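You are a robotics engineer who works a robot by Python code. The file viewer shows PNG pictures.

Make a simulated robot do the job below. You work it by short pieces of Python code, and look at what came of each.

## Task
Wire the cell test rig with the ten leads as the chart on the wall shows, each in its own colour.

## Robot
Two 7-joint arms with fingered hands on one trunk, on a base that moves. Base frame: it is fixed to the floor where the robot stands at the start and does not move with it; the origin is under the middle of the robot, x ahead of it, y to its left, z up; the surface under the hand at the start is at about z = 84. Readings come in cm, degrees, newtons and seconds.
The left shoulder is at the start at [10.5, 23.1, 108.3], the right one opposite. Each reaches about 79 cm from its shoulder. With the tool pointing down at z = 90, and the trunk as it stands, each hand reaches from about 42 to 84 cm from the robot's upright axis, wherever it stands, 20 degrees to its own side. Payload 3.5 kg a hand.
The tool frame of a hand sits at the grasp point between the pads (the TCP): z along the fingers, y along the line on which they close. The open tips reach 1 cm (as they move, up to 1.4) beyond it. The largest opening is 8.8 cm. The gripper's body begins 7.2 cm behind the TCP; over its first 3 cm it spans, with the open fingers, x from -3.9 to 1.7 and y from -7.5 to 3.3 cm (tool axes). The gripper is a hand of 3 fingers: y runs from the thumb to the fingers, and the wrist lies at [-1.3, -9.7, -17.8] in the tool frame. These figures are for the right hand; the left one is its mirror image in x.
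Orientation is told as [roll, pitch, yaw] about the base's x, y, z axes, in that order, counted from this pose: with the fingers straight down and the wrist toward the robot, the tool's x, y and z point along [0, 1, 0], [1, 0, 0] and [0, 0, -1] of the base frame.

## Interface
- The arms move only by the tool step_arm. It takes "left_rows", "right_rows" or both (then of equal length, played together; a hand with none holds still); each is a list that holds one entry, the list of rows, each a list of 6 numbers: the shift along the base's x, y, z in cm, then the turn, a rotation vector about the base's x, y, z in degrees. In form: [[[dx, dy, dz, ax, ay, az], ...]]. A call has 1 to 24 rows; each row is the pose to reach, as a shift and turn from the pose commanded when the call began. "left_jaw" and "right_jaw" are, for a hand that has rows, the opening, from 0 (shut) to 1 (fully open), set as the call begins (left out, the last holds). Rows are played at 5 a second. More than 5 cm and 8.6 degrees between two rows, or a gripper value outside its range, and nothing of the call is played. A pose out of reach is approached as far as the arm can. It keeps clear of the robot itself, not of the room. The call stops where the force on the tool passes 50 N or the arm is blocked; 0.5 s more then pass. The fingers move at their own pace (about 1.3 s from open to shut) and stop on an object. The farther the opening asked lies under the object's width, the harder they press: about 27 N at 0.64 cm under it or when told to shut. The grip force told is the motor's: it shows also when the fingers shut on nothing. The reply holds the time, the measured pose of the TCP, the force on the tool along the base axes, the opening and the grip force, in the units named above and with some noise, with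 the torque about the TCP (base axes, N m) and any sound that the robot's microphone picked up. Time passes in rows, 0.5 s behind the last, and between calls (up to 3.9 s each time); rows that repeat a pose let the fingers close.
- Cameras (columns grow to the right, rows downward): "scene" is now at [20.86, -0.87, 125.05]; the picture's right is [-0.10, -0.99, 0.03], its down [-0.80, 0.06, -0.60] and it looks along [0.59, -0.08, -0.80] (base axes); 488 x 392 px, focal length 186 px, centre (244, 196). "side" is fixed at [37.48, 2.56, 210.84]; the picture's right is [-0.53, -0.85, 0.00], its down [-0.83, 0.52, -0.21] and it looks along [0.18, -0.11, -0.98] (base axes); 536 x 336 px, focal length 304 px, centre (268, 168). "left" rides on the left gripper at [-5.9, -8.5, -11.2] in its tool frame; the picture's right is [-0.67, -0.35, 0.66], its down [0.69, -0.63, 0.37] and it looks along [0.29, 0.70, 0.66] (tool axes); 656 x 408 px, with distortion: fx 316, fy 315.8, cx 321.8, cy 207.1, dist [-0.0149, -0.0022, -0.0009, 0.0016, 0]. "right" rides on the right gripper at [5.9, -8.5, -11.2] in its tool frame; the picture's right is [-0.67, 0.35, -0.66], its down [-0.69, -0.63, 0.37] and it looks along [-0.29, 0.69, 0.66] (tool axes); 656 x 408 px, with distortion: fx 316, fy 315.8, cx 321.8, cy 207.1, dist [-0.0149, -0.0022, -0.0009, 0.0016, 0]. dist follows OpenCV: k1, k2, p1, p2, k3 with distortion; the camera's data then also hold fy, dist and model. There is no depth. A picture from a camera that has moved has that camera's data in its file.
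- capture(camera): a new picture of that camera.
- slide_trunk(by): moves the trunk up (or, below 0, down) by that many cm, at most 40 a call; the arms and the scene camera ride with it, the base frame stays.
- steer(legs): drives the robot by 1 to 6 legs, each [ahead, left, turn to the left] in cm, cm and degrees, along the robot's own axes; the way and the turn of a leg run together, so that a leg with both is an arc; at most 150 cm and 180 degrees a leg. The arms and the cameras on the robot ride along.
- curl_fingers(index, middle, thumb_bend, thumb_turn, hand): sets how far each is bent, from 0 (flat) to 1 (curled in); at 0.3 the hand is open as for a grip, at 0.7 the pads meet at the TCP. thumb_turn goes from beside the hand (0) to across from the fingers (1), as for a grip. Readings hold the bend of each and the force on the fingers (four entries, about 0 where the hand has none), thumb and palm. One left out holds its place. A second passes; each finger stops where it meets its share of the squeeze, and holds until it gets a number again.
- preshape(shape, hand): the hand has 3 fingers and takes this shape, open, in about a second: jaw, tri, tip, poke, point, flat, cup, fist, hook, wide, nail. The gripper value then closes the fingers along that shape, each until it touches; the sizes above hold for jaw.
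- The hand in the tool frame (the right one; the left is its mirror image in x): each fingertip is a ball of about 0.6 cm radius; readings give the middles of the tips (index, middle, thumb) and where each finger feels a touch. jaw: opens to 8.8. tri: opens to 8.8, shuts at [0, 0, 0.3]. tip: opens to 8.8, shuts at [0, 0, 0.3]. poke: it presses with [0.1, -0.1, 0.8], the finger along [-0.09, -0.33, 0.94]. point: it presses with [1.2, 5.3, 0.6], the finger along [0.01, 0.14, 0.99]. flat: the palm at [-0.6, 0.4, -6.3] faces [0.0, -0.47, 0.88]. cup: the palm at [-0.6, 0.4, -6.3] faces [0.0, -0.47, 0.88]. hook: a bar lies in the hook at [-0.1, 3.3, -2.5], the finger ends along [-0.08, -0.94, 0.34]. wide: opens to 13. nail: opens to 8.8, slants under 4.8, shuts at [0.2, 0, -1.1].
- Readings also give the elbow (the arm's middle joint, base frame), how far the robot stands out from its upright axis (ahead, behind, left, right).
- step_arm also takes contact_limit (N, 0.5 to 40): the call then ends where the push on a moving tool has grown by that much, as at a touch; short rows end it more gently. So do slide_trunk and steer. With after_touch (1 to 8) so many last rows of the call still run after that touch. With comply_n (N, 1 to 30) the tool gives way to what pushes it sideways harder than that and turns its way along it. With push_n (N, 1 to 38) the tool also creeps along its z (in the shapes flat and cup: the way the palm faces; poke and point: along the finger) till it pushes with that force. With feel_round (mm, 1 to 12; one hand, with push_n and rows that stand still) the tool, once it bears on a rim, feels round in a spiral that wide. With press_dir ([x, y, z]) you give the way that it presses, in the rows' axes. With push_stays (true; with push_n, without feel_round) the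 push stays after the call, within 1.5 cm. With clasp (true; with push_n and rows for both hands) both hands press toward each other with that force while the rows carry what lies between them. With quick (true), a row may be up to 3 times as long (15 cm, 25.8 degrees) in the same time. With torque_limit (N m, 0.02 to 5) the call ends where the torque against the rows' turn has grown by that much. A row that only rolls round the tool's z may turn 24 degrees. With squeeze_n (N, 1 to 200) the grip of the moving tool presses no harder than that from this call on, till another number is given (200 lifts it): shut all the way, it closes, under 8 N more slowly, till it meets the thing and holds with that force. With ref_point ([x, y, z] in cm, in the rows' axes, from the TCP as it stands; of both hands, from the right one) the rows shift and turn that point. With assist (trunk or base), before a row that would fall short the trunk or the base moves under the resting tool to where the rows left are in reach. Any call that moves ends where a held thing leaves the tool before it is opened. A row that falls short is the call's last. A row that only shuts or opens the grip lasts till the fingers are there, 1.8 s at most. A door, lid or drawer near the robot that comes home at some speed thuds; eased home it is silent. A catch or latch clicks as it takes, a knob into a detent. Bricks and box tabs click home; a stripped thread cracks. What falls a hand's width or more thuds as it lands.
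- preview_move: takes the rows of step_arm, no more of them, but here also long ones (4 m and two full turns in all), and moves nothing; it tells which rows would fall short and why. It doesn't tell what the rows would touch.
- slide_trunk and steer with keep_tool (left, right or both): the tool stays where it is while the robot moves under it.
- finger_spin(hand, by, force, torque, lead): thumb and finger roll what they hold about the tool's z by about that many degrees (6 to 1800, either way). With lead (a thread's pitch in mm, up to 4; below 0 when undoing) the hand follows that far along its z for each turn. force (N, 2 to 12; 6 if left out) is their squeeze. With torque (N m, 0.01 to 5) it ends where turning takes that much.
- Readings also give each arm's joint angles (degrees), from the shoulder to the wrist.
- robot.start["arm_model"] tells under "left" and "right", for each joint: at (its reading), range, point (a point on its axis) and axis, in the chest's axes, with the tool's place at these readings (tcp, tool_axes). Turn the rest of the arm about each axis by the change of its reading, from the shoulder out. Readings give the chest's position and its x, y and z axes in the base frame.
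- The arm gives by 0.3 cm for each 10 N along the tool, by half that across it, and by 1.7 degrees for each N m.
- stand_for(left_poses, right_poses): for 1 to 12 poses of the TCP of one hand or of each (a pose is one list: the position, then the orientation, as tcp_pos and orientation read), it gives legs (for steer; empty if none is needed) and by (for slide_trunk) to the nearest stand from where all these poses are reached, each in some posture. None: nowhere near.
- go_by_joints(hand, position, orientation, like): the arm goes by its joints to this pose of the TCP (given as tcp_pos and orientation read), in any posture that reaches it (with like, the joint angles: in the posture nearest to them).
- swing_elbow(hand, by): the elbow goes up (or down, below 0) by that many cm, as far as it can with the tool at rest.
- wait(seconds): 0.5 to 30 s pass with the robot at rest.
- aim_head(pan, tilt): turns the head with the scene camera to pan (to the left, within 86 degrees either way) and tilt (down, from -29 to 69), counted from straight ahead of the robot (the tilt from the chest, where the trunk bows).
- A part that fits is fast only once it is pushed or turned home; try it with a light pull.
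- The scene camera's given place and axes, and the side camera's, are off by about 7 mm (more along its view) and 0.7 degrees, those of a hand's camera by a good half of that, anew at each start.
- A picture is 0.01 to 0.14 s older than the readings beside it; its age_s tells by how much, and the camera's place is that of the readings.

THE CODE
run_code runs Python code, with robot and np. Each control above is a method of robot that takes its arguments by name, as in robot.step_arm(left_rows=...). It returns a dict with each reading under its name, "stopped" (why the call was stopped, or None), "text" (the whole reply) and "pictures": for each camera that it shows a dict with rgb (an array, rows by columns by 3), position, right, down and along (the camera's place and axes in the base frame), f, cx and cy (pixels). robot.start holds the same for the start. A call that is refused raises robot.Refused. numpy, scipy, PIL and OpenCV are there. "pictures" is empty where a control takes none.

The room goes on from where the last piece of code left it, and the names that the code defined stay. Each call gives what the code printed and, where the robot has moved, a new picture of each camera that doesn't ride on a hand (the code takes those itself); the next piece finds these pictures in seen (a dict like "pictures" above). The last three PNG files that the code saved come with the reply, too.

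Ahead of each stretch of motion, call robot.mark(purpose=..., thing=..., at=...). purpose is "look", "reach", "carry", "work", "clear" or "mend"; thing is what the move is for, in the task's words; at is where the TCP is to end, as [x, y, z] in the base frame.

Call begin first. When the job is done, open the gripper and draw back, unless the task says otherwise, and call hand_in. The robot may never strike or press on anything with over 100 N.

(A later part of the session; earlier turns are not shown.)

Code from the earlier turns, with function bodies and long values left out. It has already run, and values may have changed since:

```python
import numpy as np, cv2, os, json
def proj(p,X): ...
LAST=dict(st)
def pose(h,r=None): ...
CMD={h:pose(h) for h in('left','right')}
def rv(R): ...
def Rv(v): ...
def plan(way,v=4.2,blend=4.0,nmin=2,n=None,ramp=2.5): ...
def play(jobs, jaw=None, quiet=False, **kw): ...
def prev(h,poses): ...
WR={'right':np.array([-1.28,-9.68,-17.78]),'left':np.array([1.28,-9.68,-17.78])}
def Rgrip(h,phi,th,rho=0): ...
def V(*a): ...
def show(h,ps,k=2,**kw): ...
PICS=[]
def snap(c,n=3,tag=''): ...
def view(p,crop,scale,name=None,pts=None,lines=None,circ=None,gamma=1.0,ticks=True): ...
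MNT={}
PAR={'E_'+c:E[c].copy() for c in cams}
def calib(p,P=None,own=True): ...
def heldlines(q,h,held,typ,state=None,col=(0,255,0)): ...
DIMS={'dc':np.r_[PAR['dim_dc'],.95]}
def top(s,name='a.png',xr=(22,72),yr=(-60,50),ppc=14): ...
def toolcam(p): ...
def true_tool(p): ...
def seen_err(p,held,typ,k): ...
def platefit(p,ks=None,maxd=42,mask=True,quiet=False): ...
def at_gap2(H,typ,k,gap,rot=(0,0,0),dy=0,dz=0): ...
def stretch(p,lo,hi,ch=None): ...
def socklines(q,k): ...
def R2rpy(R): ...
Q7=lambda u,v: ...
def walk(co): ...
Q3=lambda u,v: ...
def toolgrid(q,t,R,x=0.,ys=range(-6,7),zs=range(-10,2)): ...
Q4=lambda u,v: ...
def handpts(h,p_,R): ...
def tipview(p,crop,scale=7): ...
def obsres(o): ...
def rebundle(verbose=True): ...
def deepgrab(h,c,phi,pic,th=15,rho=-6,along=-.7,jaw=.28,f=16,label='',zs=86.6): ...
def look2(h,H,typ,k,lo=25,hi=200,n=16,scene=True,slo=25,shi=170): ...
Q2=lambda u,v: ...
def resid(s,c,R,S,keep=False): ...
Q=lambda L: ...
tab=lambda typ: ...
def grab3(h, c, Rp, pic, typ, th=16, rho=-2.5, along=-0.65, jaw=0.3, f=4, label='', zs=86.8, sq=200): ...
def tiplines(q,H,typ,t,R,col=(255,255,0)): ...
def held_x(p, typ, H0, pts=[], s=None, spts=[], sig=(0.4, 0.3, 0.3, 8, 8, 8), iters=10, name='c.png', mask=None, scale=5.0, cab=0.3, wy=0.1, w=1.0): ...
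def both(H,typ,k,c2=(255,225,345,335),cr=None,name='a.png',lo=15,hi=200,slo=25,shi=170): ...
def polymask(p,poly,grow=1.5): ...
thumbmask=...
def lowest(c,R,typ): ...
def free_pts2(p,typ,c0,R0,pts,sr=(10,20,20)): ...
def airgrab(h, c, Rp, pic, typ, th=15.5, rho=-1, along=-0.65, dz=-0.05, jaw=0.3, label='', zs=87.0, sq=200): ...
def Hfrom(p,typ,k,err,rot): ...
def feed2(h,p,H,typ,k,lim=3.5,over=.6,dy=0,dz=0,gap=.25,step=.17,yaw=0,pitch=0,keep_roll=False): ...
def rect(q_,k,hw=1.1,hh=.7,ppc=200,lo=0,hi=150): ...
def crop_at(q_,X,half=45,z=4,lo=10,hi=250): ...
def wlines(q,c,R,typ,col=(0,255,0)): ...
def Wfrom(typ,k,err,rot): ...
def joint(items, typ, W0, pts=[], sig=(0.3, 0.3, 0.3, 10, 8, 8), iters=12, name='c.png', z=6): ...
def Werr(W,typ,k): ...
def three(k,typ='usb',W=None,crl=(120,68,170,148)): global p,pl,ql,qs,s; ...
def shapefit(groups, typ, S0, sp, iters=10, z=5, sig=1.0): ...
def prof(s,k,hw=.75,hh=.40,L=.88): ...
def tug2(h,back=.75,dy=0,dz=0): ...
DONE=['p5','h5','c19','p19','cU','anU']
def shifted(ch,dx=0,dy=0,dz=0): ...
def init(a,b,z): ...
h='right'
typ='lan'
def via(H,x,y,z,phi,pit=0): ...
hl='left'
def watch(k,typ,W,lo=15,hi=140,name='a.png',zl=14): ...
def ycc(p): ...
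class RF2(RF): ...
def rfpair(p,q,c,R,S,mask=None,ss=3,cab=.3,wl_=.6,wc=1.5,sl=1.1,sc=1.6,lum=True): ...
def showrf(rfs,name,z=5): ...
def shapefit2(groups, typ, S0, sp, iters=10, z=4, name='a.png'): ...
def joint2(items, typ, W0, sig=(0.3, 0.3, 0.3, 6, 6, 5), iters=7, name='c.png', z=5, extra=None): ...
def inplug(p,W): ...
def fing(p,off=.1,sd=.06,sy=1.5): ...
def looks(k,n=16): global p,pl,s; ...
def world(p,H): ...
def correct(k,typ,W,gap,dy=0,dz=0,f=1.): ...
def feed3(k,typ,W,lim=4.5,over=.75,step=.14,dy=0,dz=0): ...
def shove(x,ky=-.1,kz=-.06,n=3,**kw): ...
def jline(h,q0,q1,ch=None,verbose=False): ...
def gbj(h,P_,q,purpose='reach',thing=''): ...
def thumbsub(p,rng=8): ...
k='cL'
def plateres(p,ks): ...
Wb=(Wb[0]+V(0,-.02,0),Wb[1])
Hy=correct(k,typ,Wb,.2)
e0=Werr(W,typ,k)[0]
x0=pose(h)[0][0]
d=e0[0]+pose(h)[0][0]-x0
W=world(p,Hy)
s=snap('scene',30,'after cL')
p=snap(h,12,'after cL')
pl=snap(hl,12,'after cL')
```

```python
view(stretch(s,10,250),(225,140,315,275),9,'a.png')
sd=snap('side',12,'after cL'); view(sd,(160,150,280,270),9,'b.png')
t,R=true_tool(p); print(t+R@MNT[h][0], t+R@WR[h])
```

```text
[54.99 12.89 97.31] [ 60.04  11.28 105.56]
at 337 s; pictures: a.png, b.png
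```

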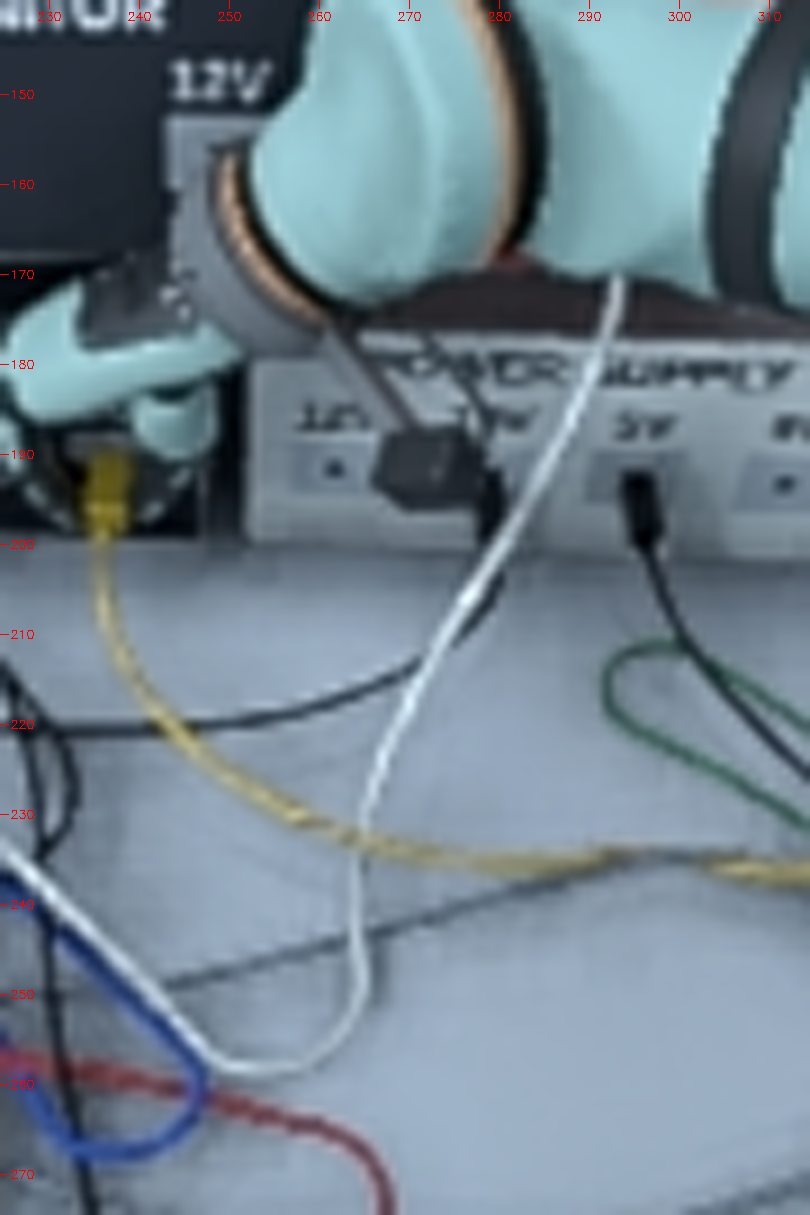

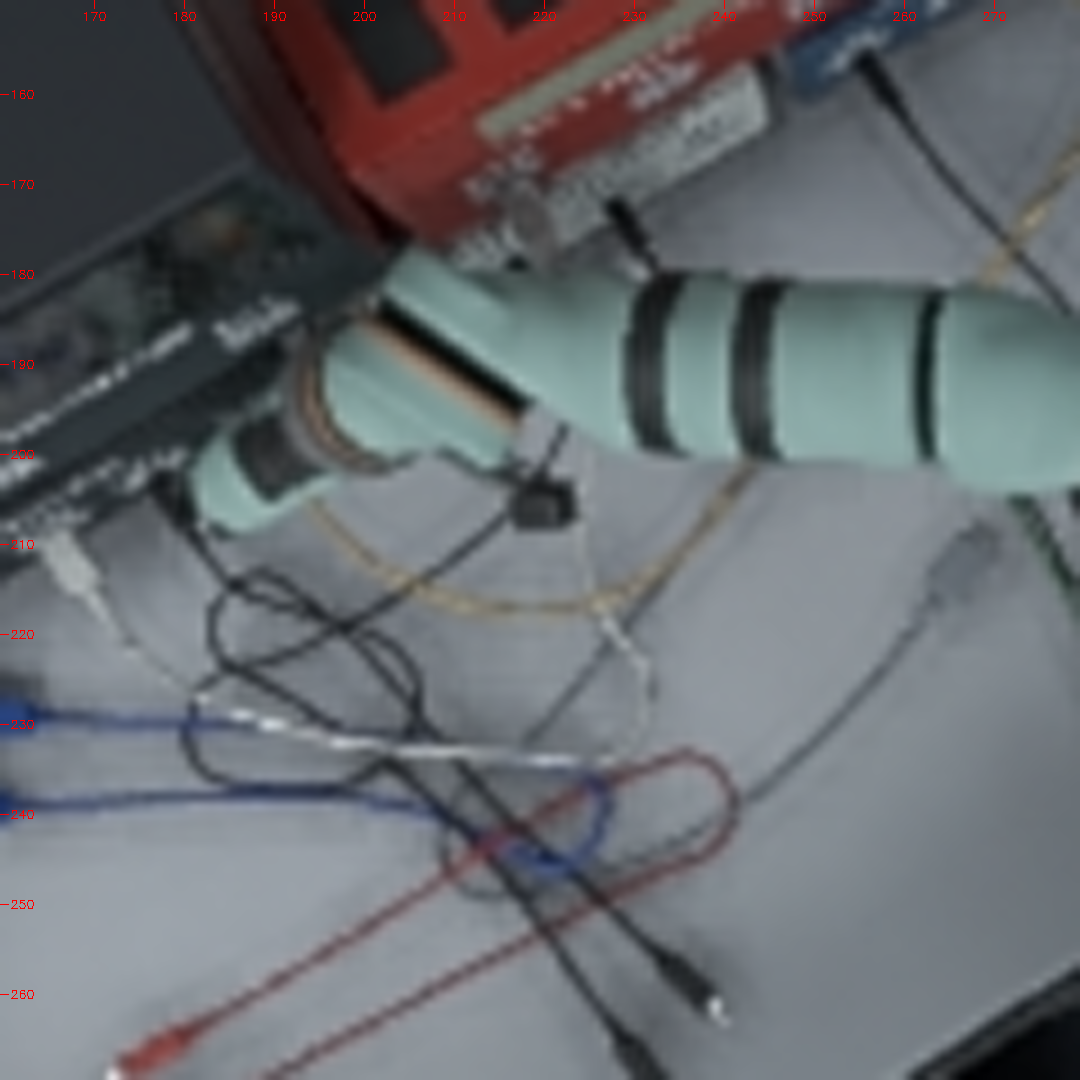

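```python
def scenefit(s,typ,x,y,phi,name='a.png',**kw):
    W=joint2([(s,None,dict(sc=1.2,ss=4,lum=False,wc=2))],typ,(V(x,y,PAR['zt'][0]+DIMS[typ][2]/2),Rv([0,0,phi])),sig=(.6,.6,.03,1,1,8),name=name,iters=6); print(W[0],R2rpy(W[1])); return W
def hoverpose(h,W,th=16,rho=-2,up=3.6,along=-.55,phi=None):
    Rg=Rgrip(h,R2rpy(W[1])[2] if phi is None else phi,th,rho); return W[0]+W[1]@V(along,0,.1)-Rg@V(0,-.08,.32)+V(0,0,up),Rg
Wg2=scenefit(s,'lan',36.0,-5.4,180)
hov=hoverpose(h,Wg2); c=CMD[h]
ps=[c,c]+plan([c,(c[0]+V(-1.8,0,3.5),c[1]),(V(54,20.5,95.5),Rgrip(h,25,16,-2)),(V(44,11,95),Rgrip(h,95,16,-2)),(hov[0]+V(1,2,2),Rgrip(h,165,16,-2)),hov],blend=2.5,v=4.4); show(h,ps,4); rr=prev(h,ps)
```

```text
change [-0.02  0.    0.01 -0.03 -0.84 -0.37] +- [0.05 0.02 0.03 0.97 0.94 1.02] tip sd [0.05 0.05] rms [6.3]
[36.02 -5.4  84.83] [ -0.03  -0.84 179.63]
[63.4 21.5 89.3] [107.  32. -87.  66. -77.  48. 121.] 0.0 el [ 41. -10. 110.] wr [ 60.  11. 106.]
[54.4 20.5 95.3] [107.  42. -77.  83. -74.  64. 100.] 0.0 el [ 40. -15. 112.] wr [ 55.  10. 112.]
[49.4 16.2 95.3] [105.  44. -74.  82. -70.  90.  58.] 0.0 el [ 40. -16. 111.] wr [ 56.   7. 112.]
[44.7 11.7 95. ] [111.  45. -84.  85. -72. 112.  20.] 0.0 el [ 39. -16. 114.] wr [ 55.   8. 112.]
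[41.4  5.2 93.3] [120.  48. -99.  94. -81. 124. -18.] 0.0 el [ 38. -16. 118.] wr [ 52.   8. 110.]
[38.4 -1.7 91.3] [ 127.   52. -109.  111.  -95.  125.  -44.] 0.0 el [ 36. -18. 121.] wr [ 46.   6. 108.]
[36.7 -5.5 88.8] [ 128.   55. -113.  125. -108.  120.  -53.] 0.0 el [ 36. -19. 121.] wr [ 40.   5. 106.]
27 rows; max step 3.12 8.46 8.46
every row is in reach
right fingertips at the last pose, as now bent (base frame): [[36.9, -6.2, 88.5], [35.7, -6.4, 88.9], [36.5, -4.1, 88.7]]
at 337 s; pictures: scene, side, a.png
```

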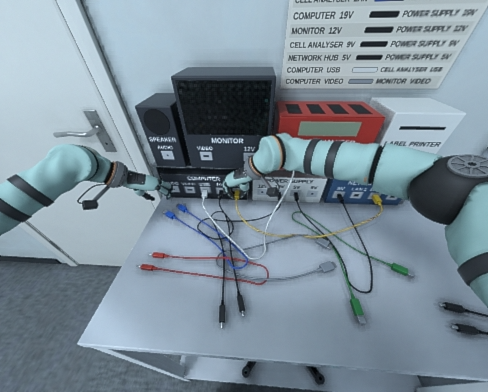

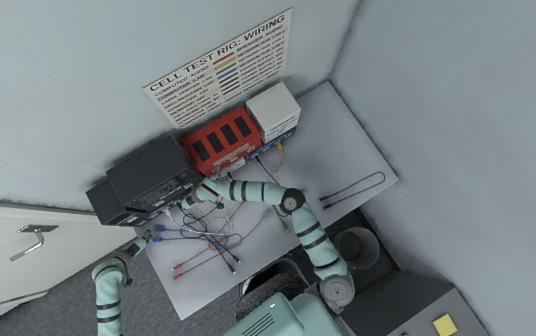

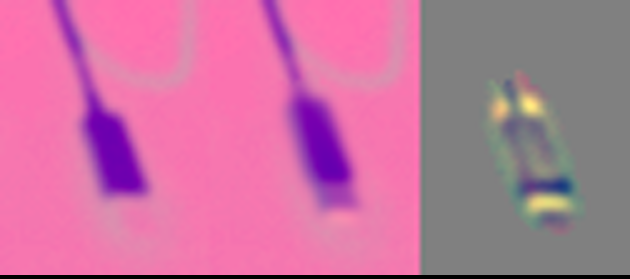

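```python
def facey(H,typ,h='right'):
    c,R=H; a=V(.05 if h=='right' else -.05,0,.22); n=R[:,1]*np.sign(R[1,1]); return float((n@(c-a)-DIMS[typ][1]/2)/n[1])
def idxz(H,h='right'): return float(((V(.5 if h=='right' else -.5,.9,.33)-H[0])@H[1])[2])
H_h2=(V(-.68,-.16,.7),Rv([5.37,-162.36,-1.48]))
for H_,P_ in((H_h2,PICS[185]),(Hy,PICS[201])): print(H_[0],rv(H_[1]),'face',round(facey(H_,'lan'),3),'idx z',round(idxz(H_),3),thumbsub(P_))
q_=toolcam(PICS[201]); print('px per cm y',proj(q_,V(0,-1.1,0))[0]-proj(q_,V(0,-1.2,0))[0])
Wg2=(V(35.4,-5.4,84.81),Rv([0,0,179.6])); hov=hoverpose(h,Wg2)
ps=[c,c]+plan([c,(c[0]+V(-1.8,0,3.5),c[1]),(V(54,20.5,95.5),Rgrip(h,25,16,-2)),(V(44,11,95),Rgrip(h,95,16,-2)),(hov[0]+V(1,2,2),Rgrip(h,165,16,-2)),hov],blend=2.5,v=4.4)
robot.mark(purpose='clear',thing='let go of the yellow plug in COMPUTER LAN',at=[round(float(x),1) for x in ps[7][0]])
r=play({h:ps[:8]},jaw={h:.36},quiet=True); pMid=snap(h,8,'retreat cL')
robot.mark(purpose='reach',thing='green lead, first plug',at=[36,-5.5,85.2])
r=play({h:ps[8:]}); pH=p=snap(h,16,'hover g2')
view(stretch(p,10,220),(170,195,350,375),6,'b.png',lines=wlines(calib(p),*Wg2,'lan')); view(pMid,(0,0,656,408),2,'c.png')
```

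```text
[-0.68 -0.16  0.7 ] [   5.37 -162.36   -1.48] face -0.821 idx z 0.005 (array([1.06, 0.17]), np.float64(0.95))
[-0.6  -0.24  0.65] [  -1.8  -164.05   -3.5 ] face -0.963 idx z 0.059 (array([-0.34,  2.88]), np.float64(0.96))
px per cm y [ 0.91 -1.92]
right tcp [35.89, -5.29, 88.94] [-15.8, -2.0, -90.0] F [0.6, 0.1, -0.1] M [0.01, 0.03, 0.01] w 3.03 g 0.0 ff [0.1, 0.1, 0.0, 0.1, 0.0, 0.1]
   q [126.2, 55.6, -109.8, 127.2, -109.4, 122.5, -51.4] elbow [35.44, -19.93, 120.74] tips [[0.53, 2.19, 0.5], [-0.92, 2.13, 0.35], [0.02, -2.24, 0.29]]
   stopped: None | clock: 343.9 | right joints allow a turn about the tool's z of: [210.0, -50.0]
at 344 s; pictures: scene, side, b.png, c.png
```

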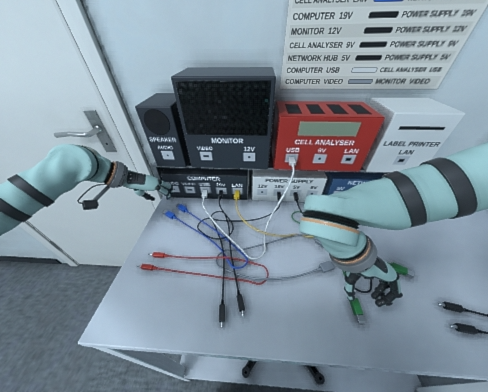

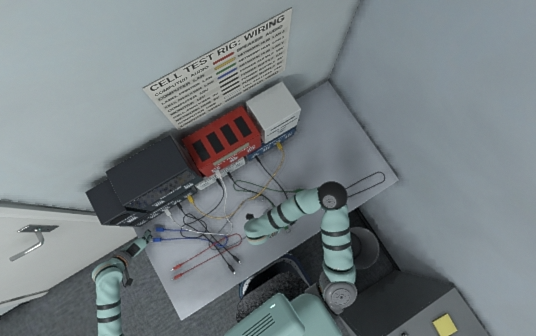

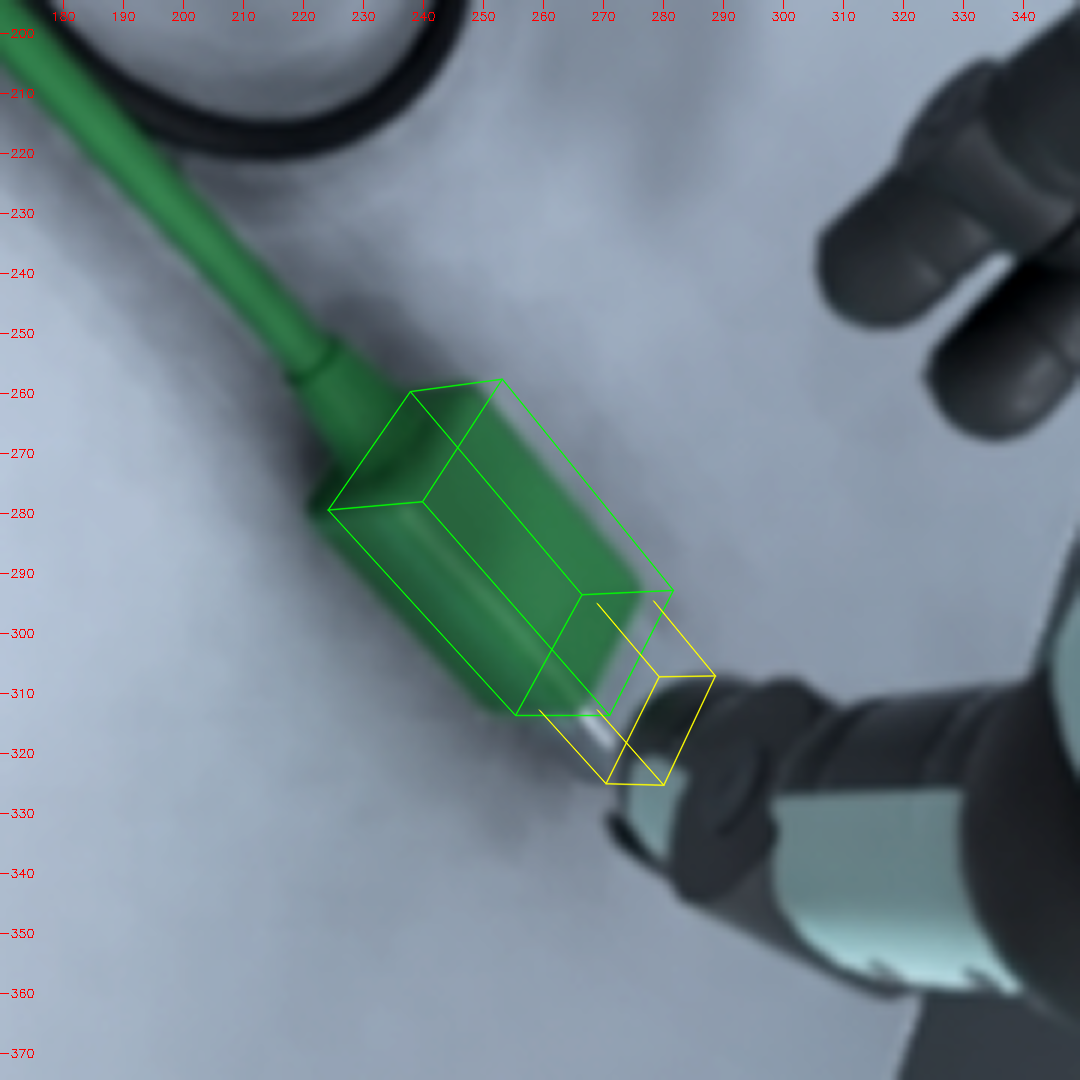

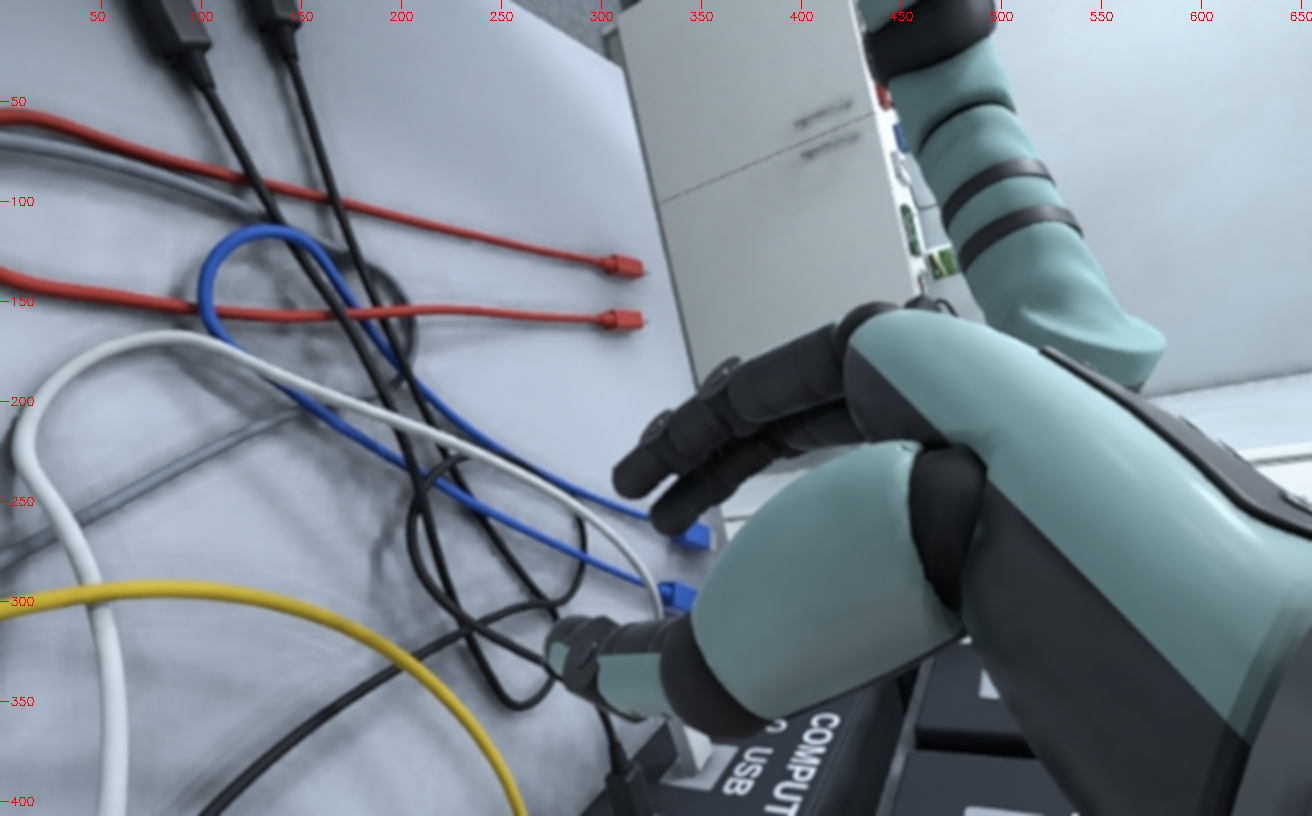

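```python
OPENTH=[(268,322),(273,310),(282,303),(310,303),(320,360),(280,350),(268,334)]
def tablefit(p,typ,W0,mask=None,name='a.png',**kw):
    m=polymask(p,OPENTH,2) if p['cam']=='right' else None
    if mask is not None: m=mask if m is None else m|mask
    W=joint2([(p,m,dict(dict(sl=1.0,wl_=.4,wc=2),**kw))],typ,W0,sig=(.5,.5,.04,3,3,6),name=name,iters=7); print(W[0],R2rpy(W[1])); return W
Wg2=tablefit(p,'lan',(Wg2[0]+V(.2,.2,0),Wg2[1]))
if abs(R2rpy(Wg2[1])[:2]).max()<3:
    Wg2=(V(*Wg2[0][:2],PAR['zt'][0]+.62),Rv([0,0,R2rpy(Wg2[1])[2]]))
    p,Hy=grab3(h,*Wg2,pH,'lan',th=16,rho=-2,along=-.55,jaw=.32,label='green lead, first plug',sq=16); pG=p
    view(stretch(p,10,170),(265,235,345,325),10,'c.png',lines=heldlines(calib(p,own=False),h,Hy,'lan',p['state'])); print(thumbsub(p))
```

```text
change [-0.08 -0.03  0.04 -0.55  0.37  0.54] +- [0.01 0.01 0.02 0.59 0.29 0.19] tip sd [0.01 0.02] rms [1.4, 1.5]
[35.68 -5.17 84.85] [  -0.55    0.38 -179.86]
right tcp [36.41, -5.45, 85.12] [-15.9, -2.1, -89.6] F [1.5, -0.4, 1.3] M [0.01, 0.01, -0.03] w 2.8 g 0.3 ff [0.1, 0.0, 0.0, 0.0, 1.1, 0.1]
   q [120.8, 52.7, -111.2, 125.4, -112.4, 118.8, -47.9] elbow [37.13, -18.91, 118.05] tips [[0.41, 1.91, 0.27], [-0.92, 1.9, 0.41], [0.06, -2.15, 0.23]]
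   stopped: stopped in row 9 (right hand): the force on the tool changed by as much as was asked; the commanded pose now lies on the row's line, as far along as the tool got | clock: 346.4 | right joints allow a turn about the tool's z of: [210.0, -50.0] | stopped in row 9 (right hand): the force on the tool changed by as much as was asked; the commanded pose now lies on the row's line, as far along as the tool got
tips z [84.82 85.05 84.8 ]
right tcp [36.4, -5.4, 85.15] [-15.9, -2.2, -89.6] F [0.4, 0.0, 3.1] M [0.01, 0.01, 0.01] w 0.74 g 16.4 ff [11.2, 6.6, 0.1, 0.0, 15.9, 0.0]
   q [120.8, 52.6, -111.2, 125.3, -112.3, 118.8, -47.9] elbow [37.13, -18.91, 118.05] tips [[0.48, 1.0, 0.4], [-0.93, 0.97, 0.41], [0.03, -1.19, 0.25]]
   stopped: None | clock: 348.0 | right joints allow a turn about the tool's z of: [210.0, -50.0]
tips z [84.67 85.05 84.86] [[0.62, 0.75, 0.54], [-0.91, 0.56, 0.31], [-0.08, -0.84, 0.28]]
tips in plug [[-1.08, 1.25, -0.14], [0.28, 1.21, 0.24], [-0.68, -0.95, 0.04]]
(array([0.93, 1.72]), np.float64(0.91))
at 348 s; pictures: scene, side, a.png, c.png
```

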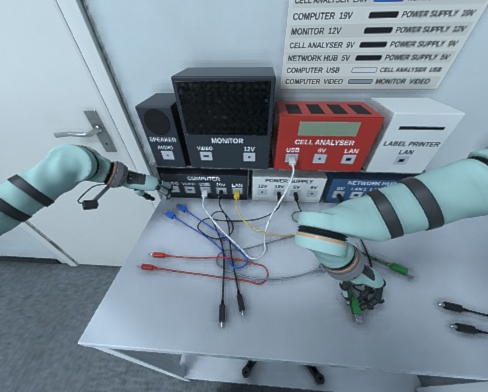

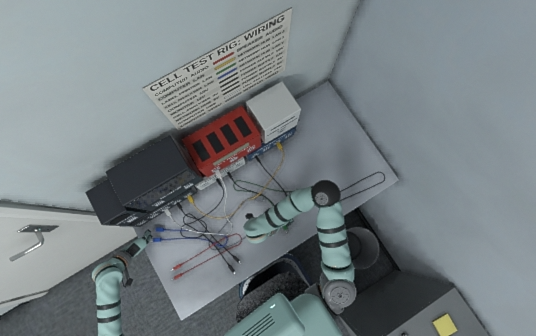

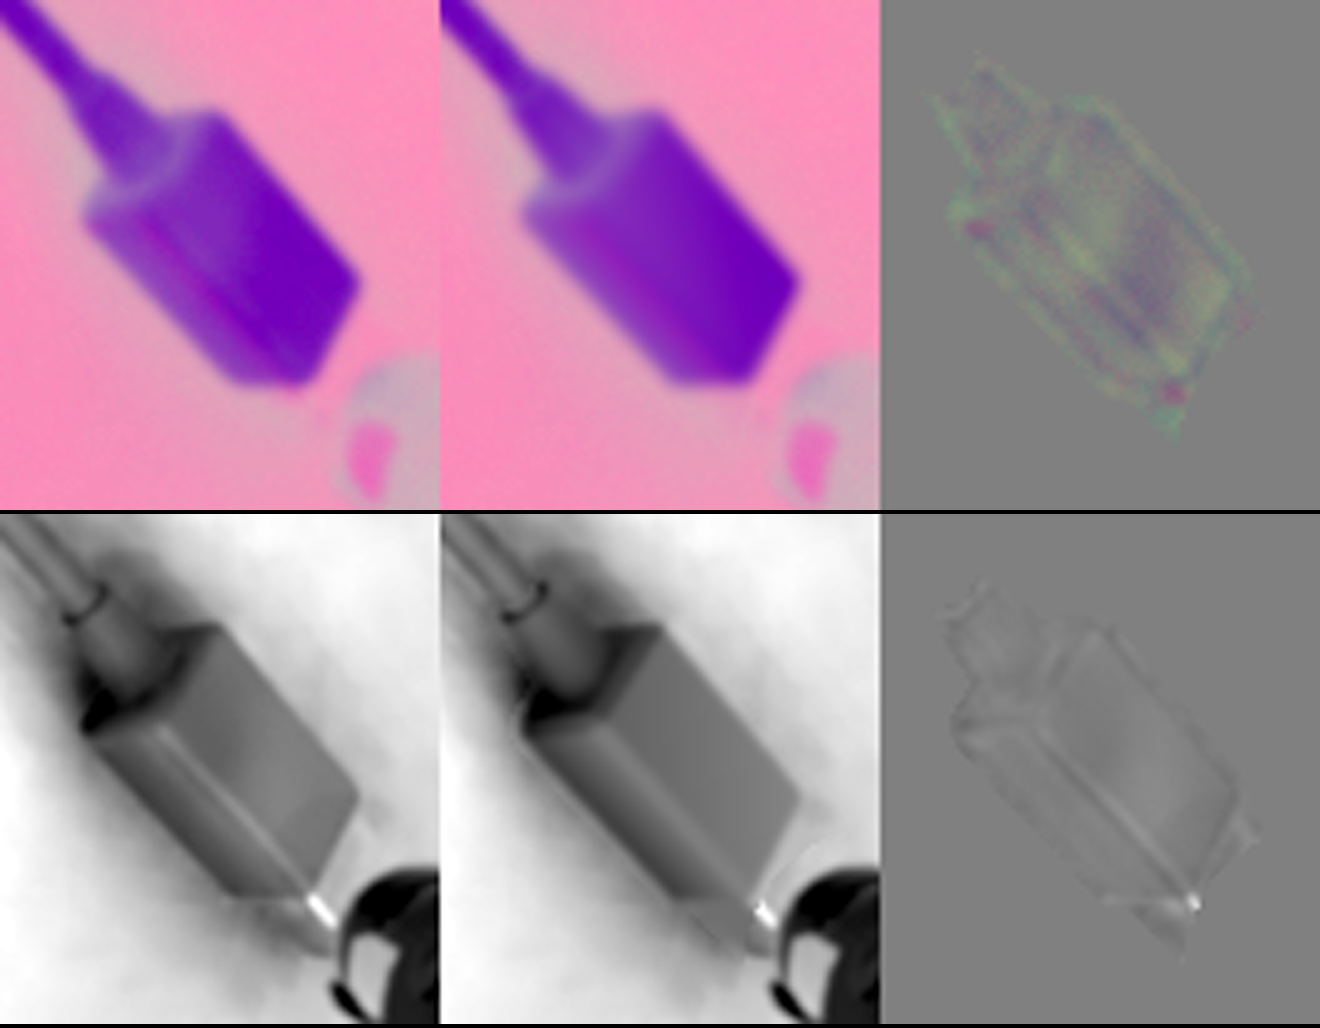

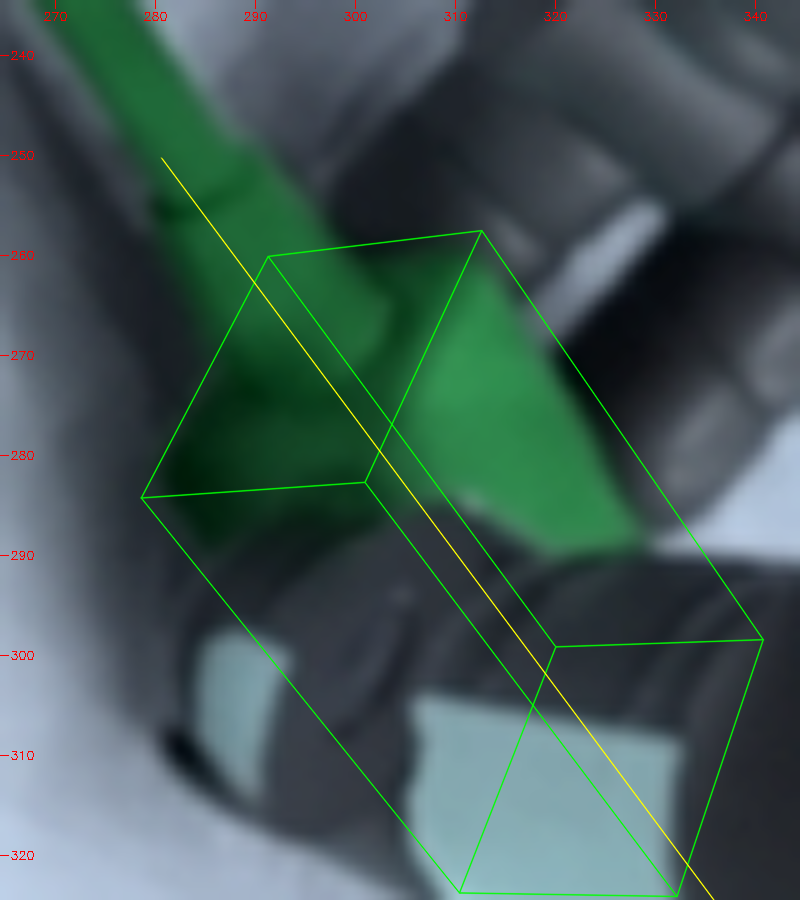

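```python
def ownfit(p,typ,H0,sp=.7,iz=.03,siz=.07,name='a.png',more=[],lum=True,wc=2,iters=6,sr=2.):
    h=p['cam']; t,R=true_tool(p); (su,sv),sc=thumbsub(p); fy=FACE[h][0]-(sv-FACE[h][1])/19.2
    def ex_(c,Rp):
        H=(R.T@(c-t),R.T@Rp); return np.array([(facey(H,typ,h)-fy)/.015,(idxz(H,h)-iz)/siz])
    W=joint2([(p,thumbmask(p),dict(sl=1.0,wl_=.4,wc=wc,lum=lum))]+more,typ,(t+R@H0[0],R@H0[1]),sig=(.4,.3,.3,sr,sp*.6,4),name=name,iters=iters,extra=ex_)
    H=inplug(p,W); print('thumb',su,sv,sc,'face',round(facey(H,typ,h),3),'want',round(fy,3),'idx z',round(idxz(H,h),3),'rpy',R2rpy(W[1])); return W,H
FACE={'right':(-.821,.17)}
Ht=Hy; W,Hy=ownfit(p,'lan',Ht)
k='h1'; e=at_gap2(Hy,typ,k,.55); c0=CMD[h]
way=[c0,(c0[0]+V(0,0,1.8),c0[1]),via(Hy,36,-6,89.5,160),via(Hy,41,-8,92,110),via(Hy,49,-12,92.5,55),via(Hy,56,-15,91,14),via(Hy,59.8,-15.5,88.6,0),(e[0]+V(-1.3,0,0),e[1]),e]
ps=plan(way,blend=2,v=4.4); show(h,ps,3); rr=prev(h,ps)
```

```text
change [ 0.02  0.   -0.09  0.27  0.3  -4.53] +- [0.01 0.01 0.01 0.98 0.36 0.46] tip sd [0.03 0.03] rms [1.6, 1.4]
tips in plug [[-1.19, 1.16, -0.06], [0.16, 1.23, 0.32], [-0.62, -1.0, 0.14]]
thumb 0.93 1.72 0.91 face -0.903 want -0.902 idx z -0.002 rpy [  0.26   0.31 175.6 ]
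[36.4 -5.4 86. ] [ 124.   52. -113.  125. -110.  117.  -49.] 0.0 el [ 37. -19. 119.] wr [ 40.   5. 103.]
[37.1 -6.6 90.2] [ 125.   60. -111.  119. -102.  124.  -47.] 0.0 el [ 35. -22. 120.] wr [ 44.   2. 107.]
[39.2 -7.8 91.4] [ 121.   66. -108.  109.  -96.  128.  -38.] 0.0 el [ 34. -25. 119.] wr [ 49.  -3. 108.]
[41.6 -9.  92.5] [ 116.   71. -103.  101.  -89.  128.  -25.] 0.0 el [ 32. -28. 117.] wr [ 52.  -9. 110.]
[ 44.8 -10.7  92.7] [108.  76. -95.  93. -82. 124.  -9.] 0.0 el [ 31. -30. 115.] wr [ 55. -15. 110.]
[ 48.1 -12.3  92.9] [100.  79. -86.  88. -75. 114.  12.] 0.0 el [ 29. -32. 113.] wr [ 55. -20. 110.]
[ 52.  -13.8  92.1] [ 91.  81. -77.  85. -69.  99.  35.] 0.0 el [ 28. -33. 111.] wr [ 55. -24. 109.]
[ 56.6 -15.1  90.5] [ 85.  81. -71.  83. -66.  81.  59.] 0.0 el [ 28. -33. 110.] wr [ 55. -26. 108.]
[ 62.3 -15.3  88.5] [ 84.  72. -70.  69. -70.  79.  64.] 0.0 el [ 31. -31. 108.] wr [ 59. -26. 106.]
25 rows; max step 2.79 8.2 8.2
every row is in reach
right fingertips at the last pose, as now bent (base frame): [[61.8, -14.3, 87.9], [63.3, -14.3, 88.3], [62.4, -16.5, 88.2]]
at 348 s; pictures: scene, side, a.png
```

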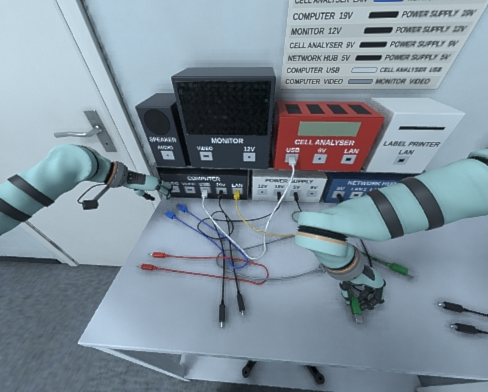

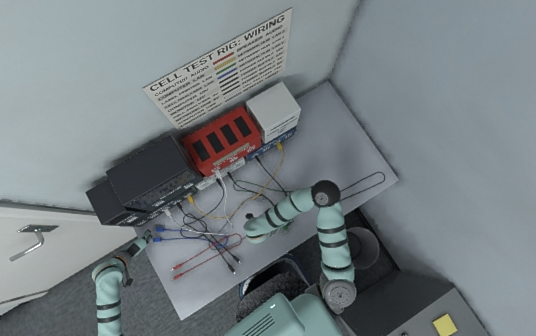

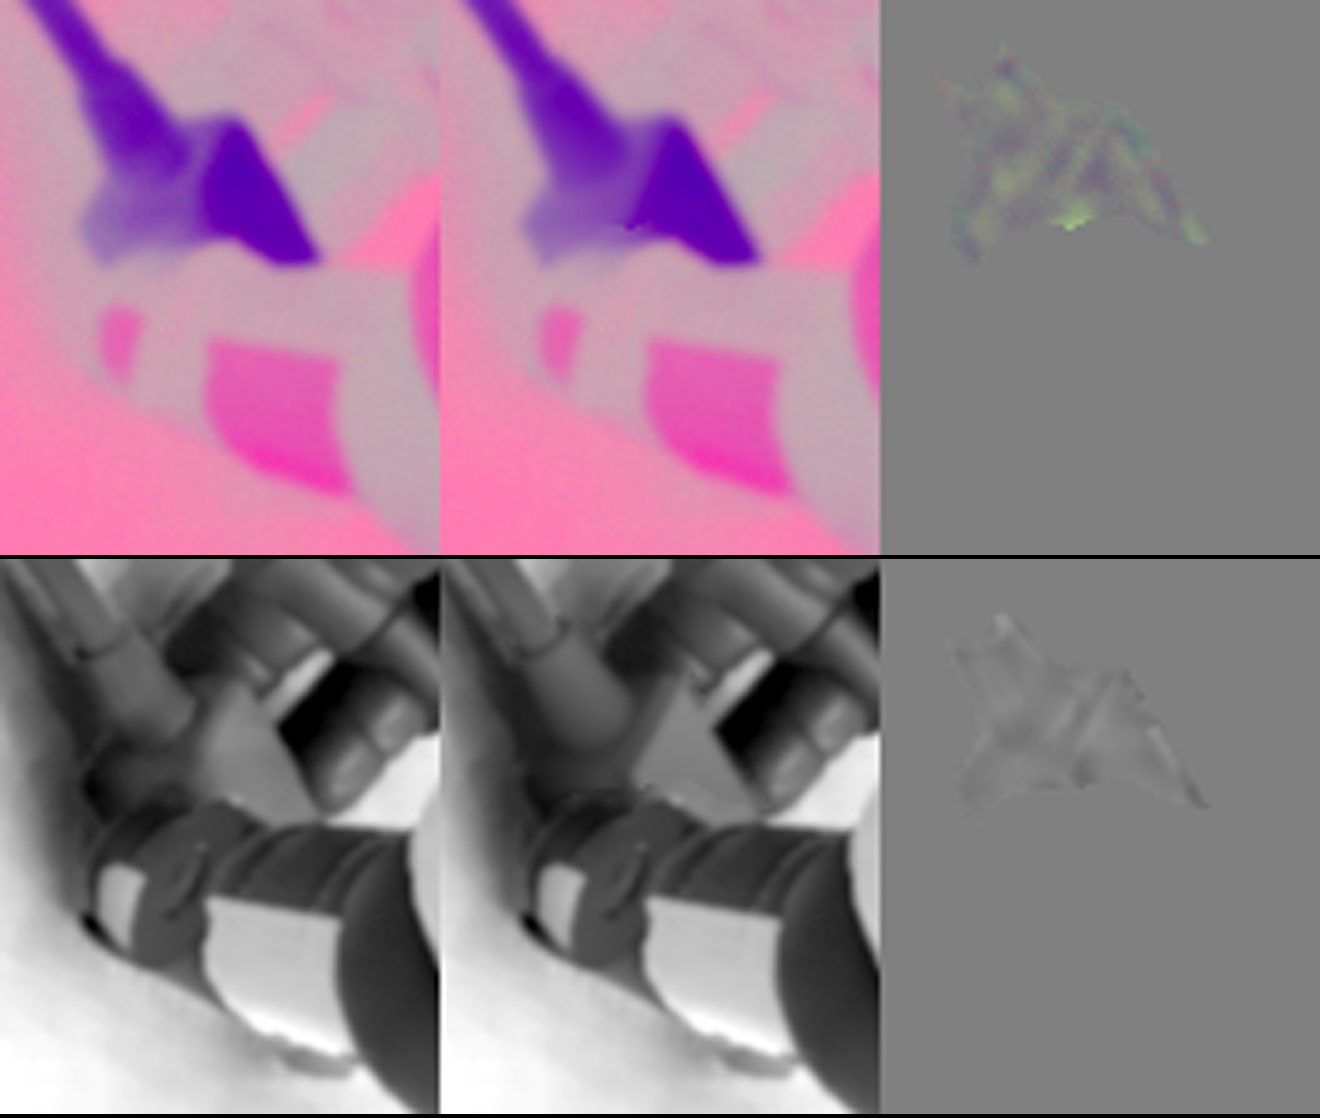

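```python
robot.mark(purpose='carry',thing='green lead to NETWORK HUB LAN 1',at=[round(float(x),1) for x in e[0]])
ps24=plan(way,blend=2,n=24,ramp=2); Rs=[c0[1]]+[R_ for _,R_ in ps24]; mx=max(np.linalg.norm(rv(b@a.T)) for a,b in zip(Rs,Rs[1:])); print(mx)
try: r=play({h:ps24 if mx<8.5 else ps})
except robot.Refused as e_: print(e_); r=play({h:ps})
p=snap(h,20,'near '+k); platefit(p); s=snap('scene',20,'near '+k); platefit(s,maxd=80,mask=False,quiet=True)
print('rigid',seen_err(p,Hy,typ,k)); W,Hn=ownfit(p,'lan',Hy); print(Werr(W,typ,k)); view(p,(0,0,656,408),2,'b.png'); top(s,'c.png',xr=(28,68),yr=(-32,28),ppc=22)
```

```text
8.43835616438356
right tcp [62.17, -15.21, 88.39] [-16.4, -2.1, 94.9] F [-1.2, 0.6, 0.5] M [0.01, 0.05, 0.04] w 0.8 g 11.1 ff [6.3, 6.7, 0.0, 0.0, 13.2, 0.0]
   q [99.0, 74.1, -95.5, 70.5, -49.9, 70.4, 58.0] elbow [30.99, -30.07, 112.14] tips [[0.6, 0.91, 0.34], [-0.77, 0.99, 0.34], [0.08, -1.35, 0.26]]
   stopped: None | clock: 353.8 | right joints allow a turn about the tool's z of: [50.0, -360.0]
true-reading [ 0.05 -0.02  0.03] rot [ 0.05 -0.07  0.18] {'anU': (18, 0.32), 'an9': (20, 0.27), 'anL': (6, 0.56), 'p12': (8, 0.16), 'p19': (15, 0.35), 'p5': (3, 0.52), 'h1': (9, 0.1)}
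rigid (array([-0.65,  0.07, -0.05]), array([ 0.23, -0.01,  0.04]))
change [-0.07 -0.05 -0.    0.69  0.42  0.23] +- [0.01 0.01 0.01 0.94 0.34 0.4 ] tip sd [0.03 0.02] rms [1.8, 1.9]
tips in plug [[-1.25, 1.11, -0.06], [0.06, 1.28, 0.33], [-0.59, -1.11, 0.12]]
thumb 0.36 2.43 0.94 face -0.955 want -0.939 idx z -0.022 rpy [0.92 0.41 0.27]
(array([-0.71,  0.03, -0.07]), array([0.92, 0.41, 0.27]))
at 354 s; pictures: scene, side, a.png, b.png, c.png
```

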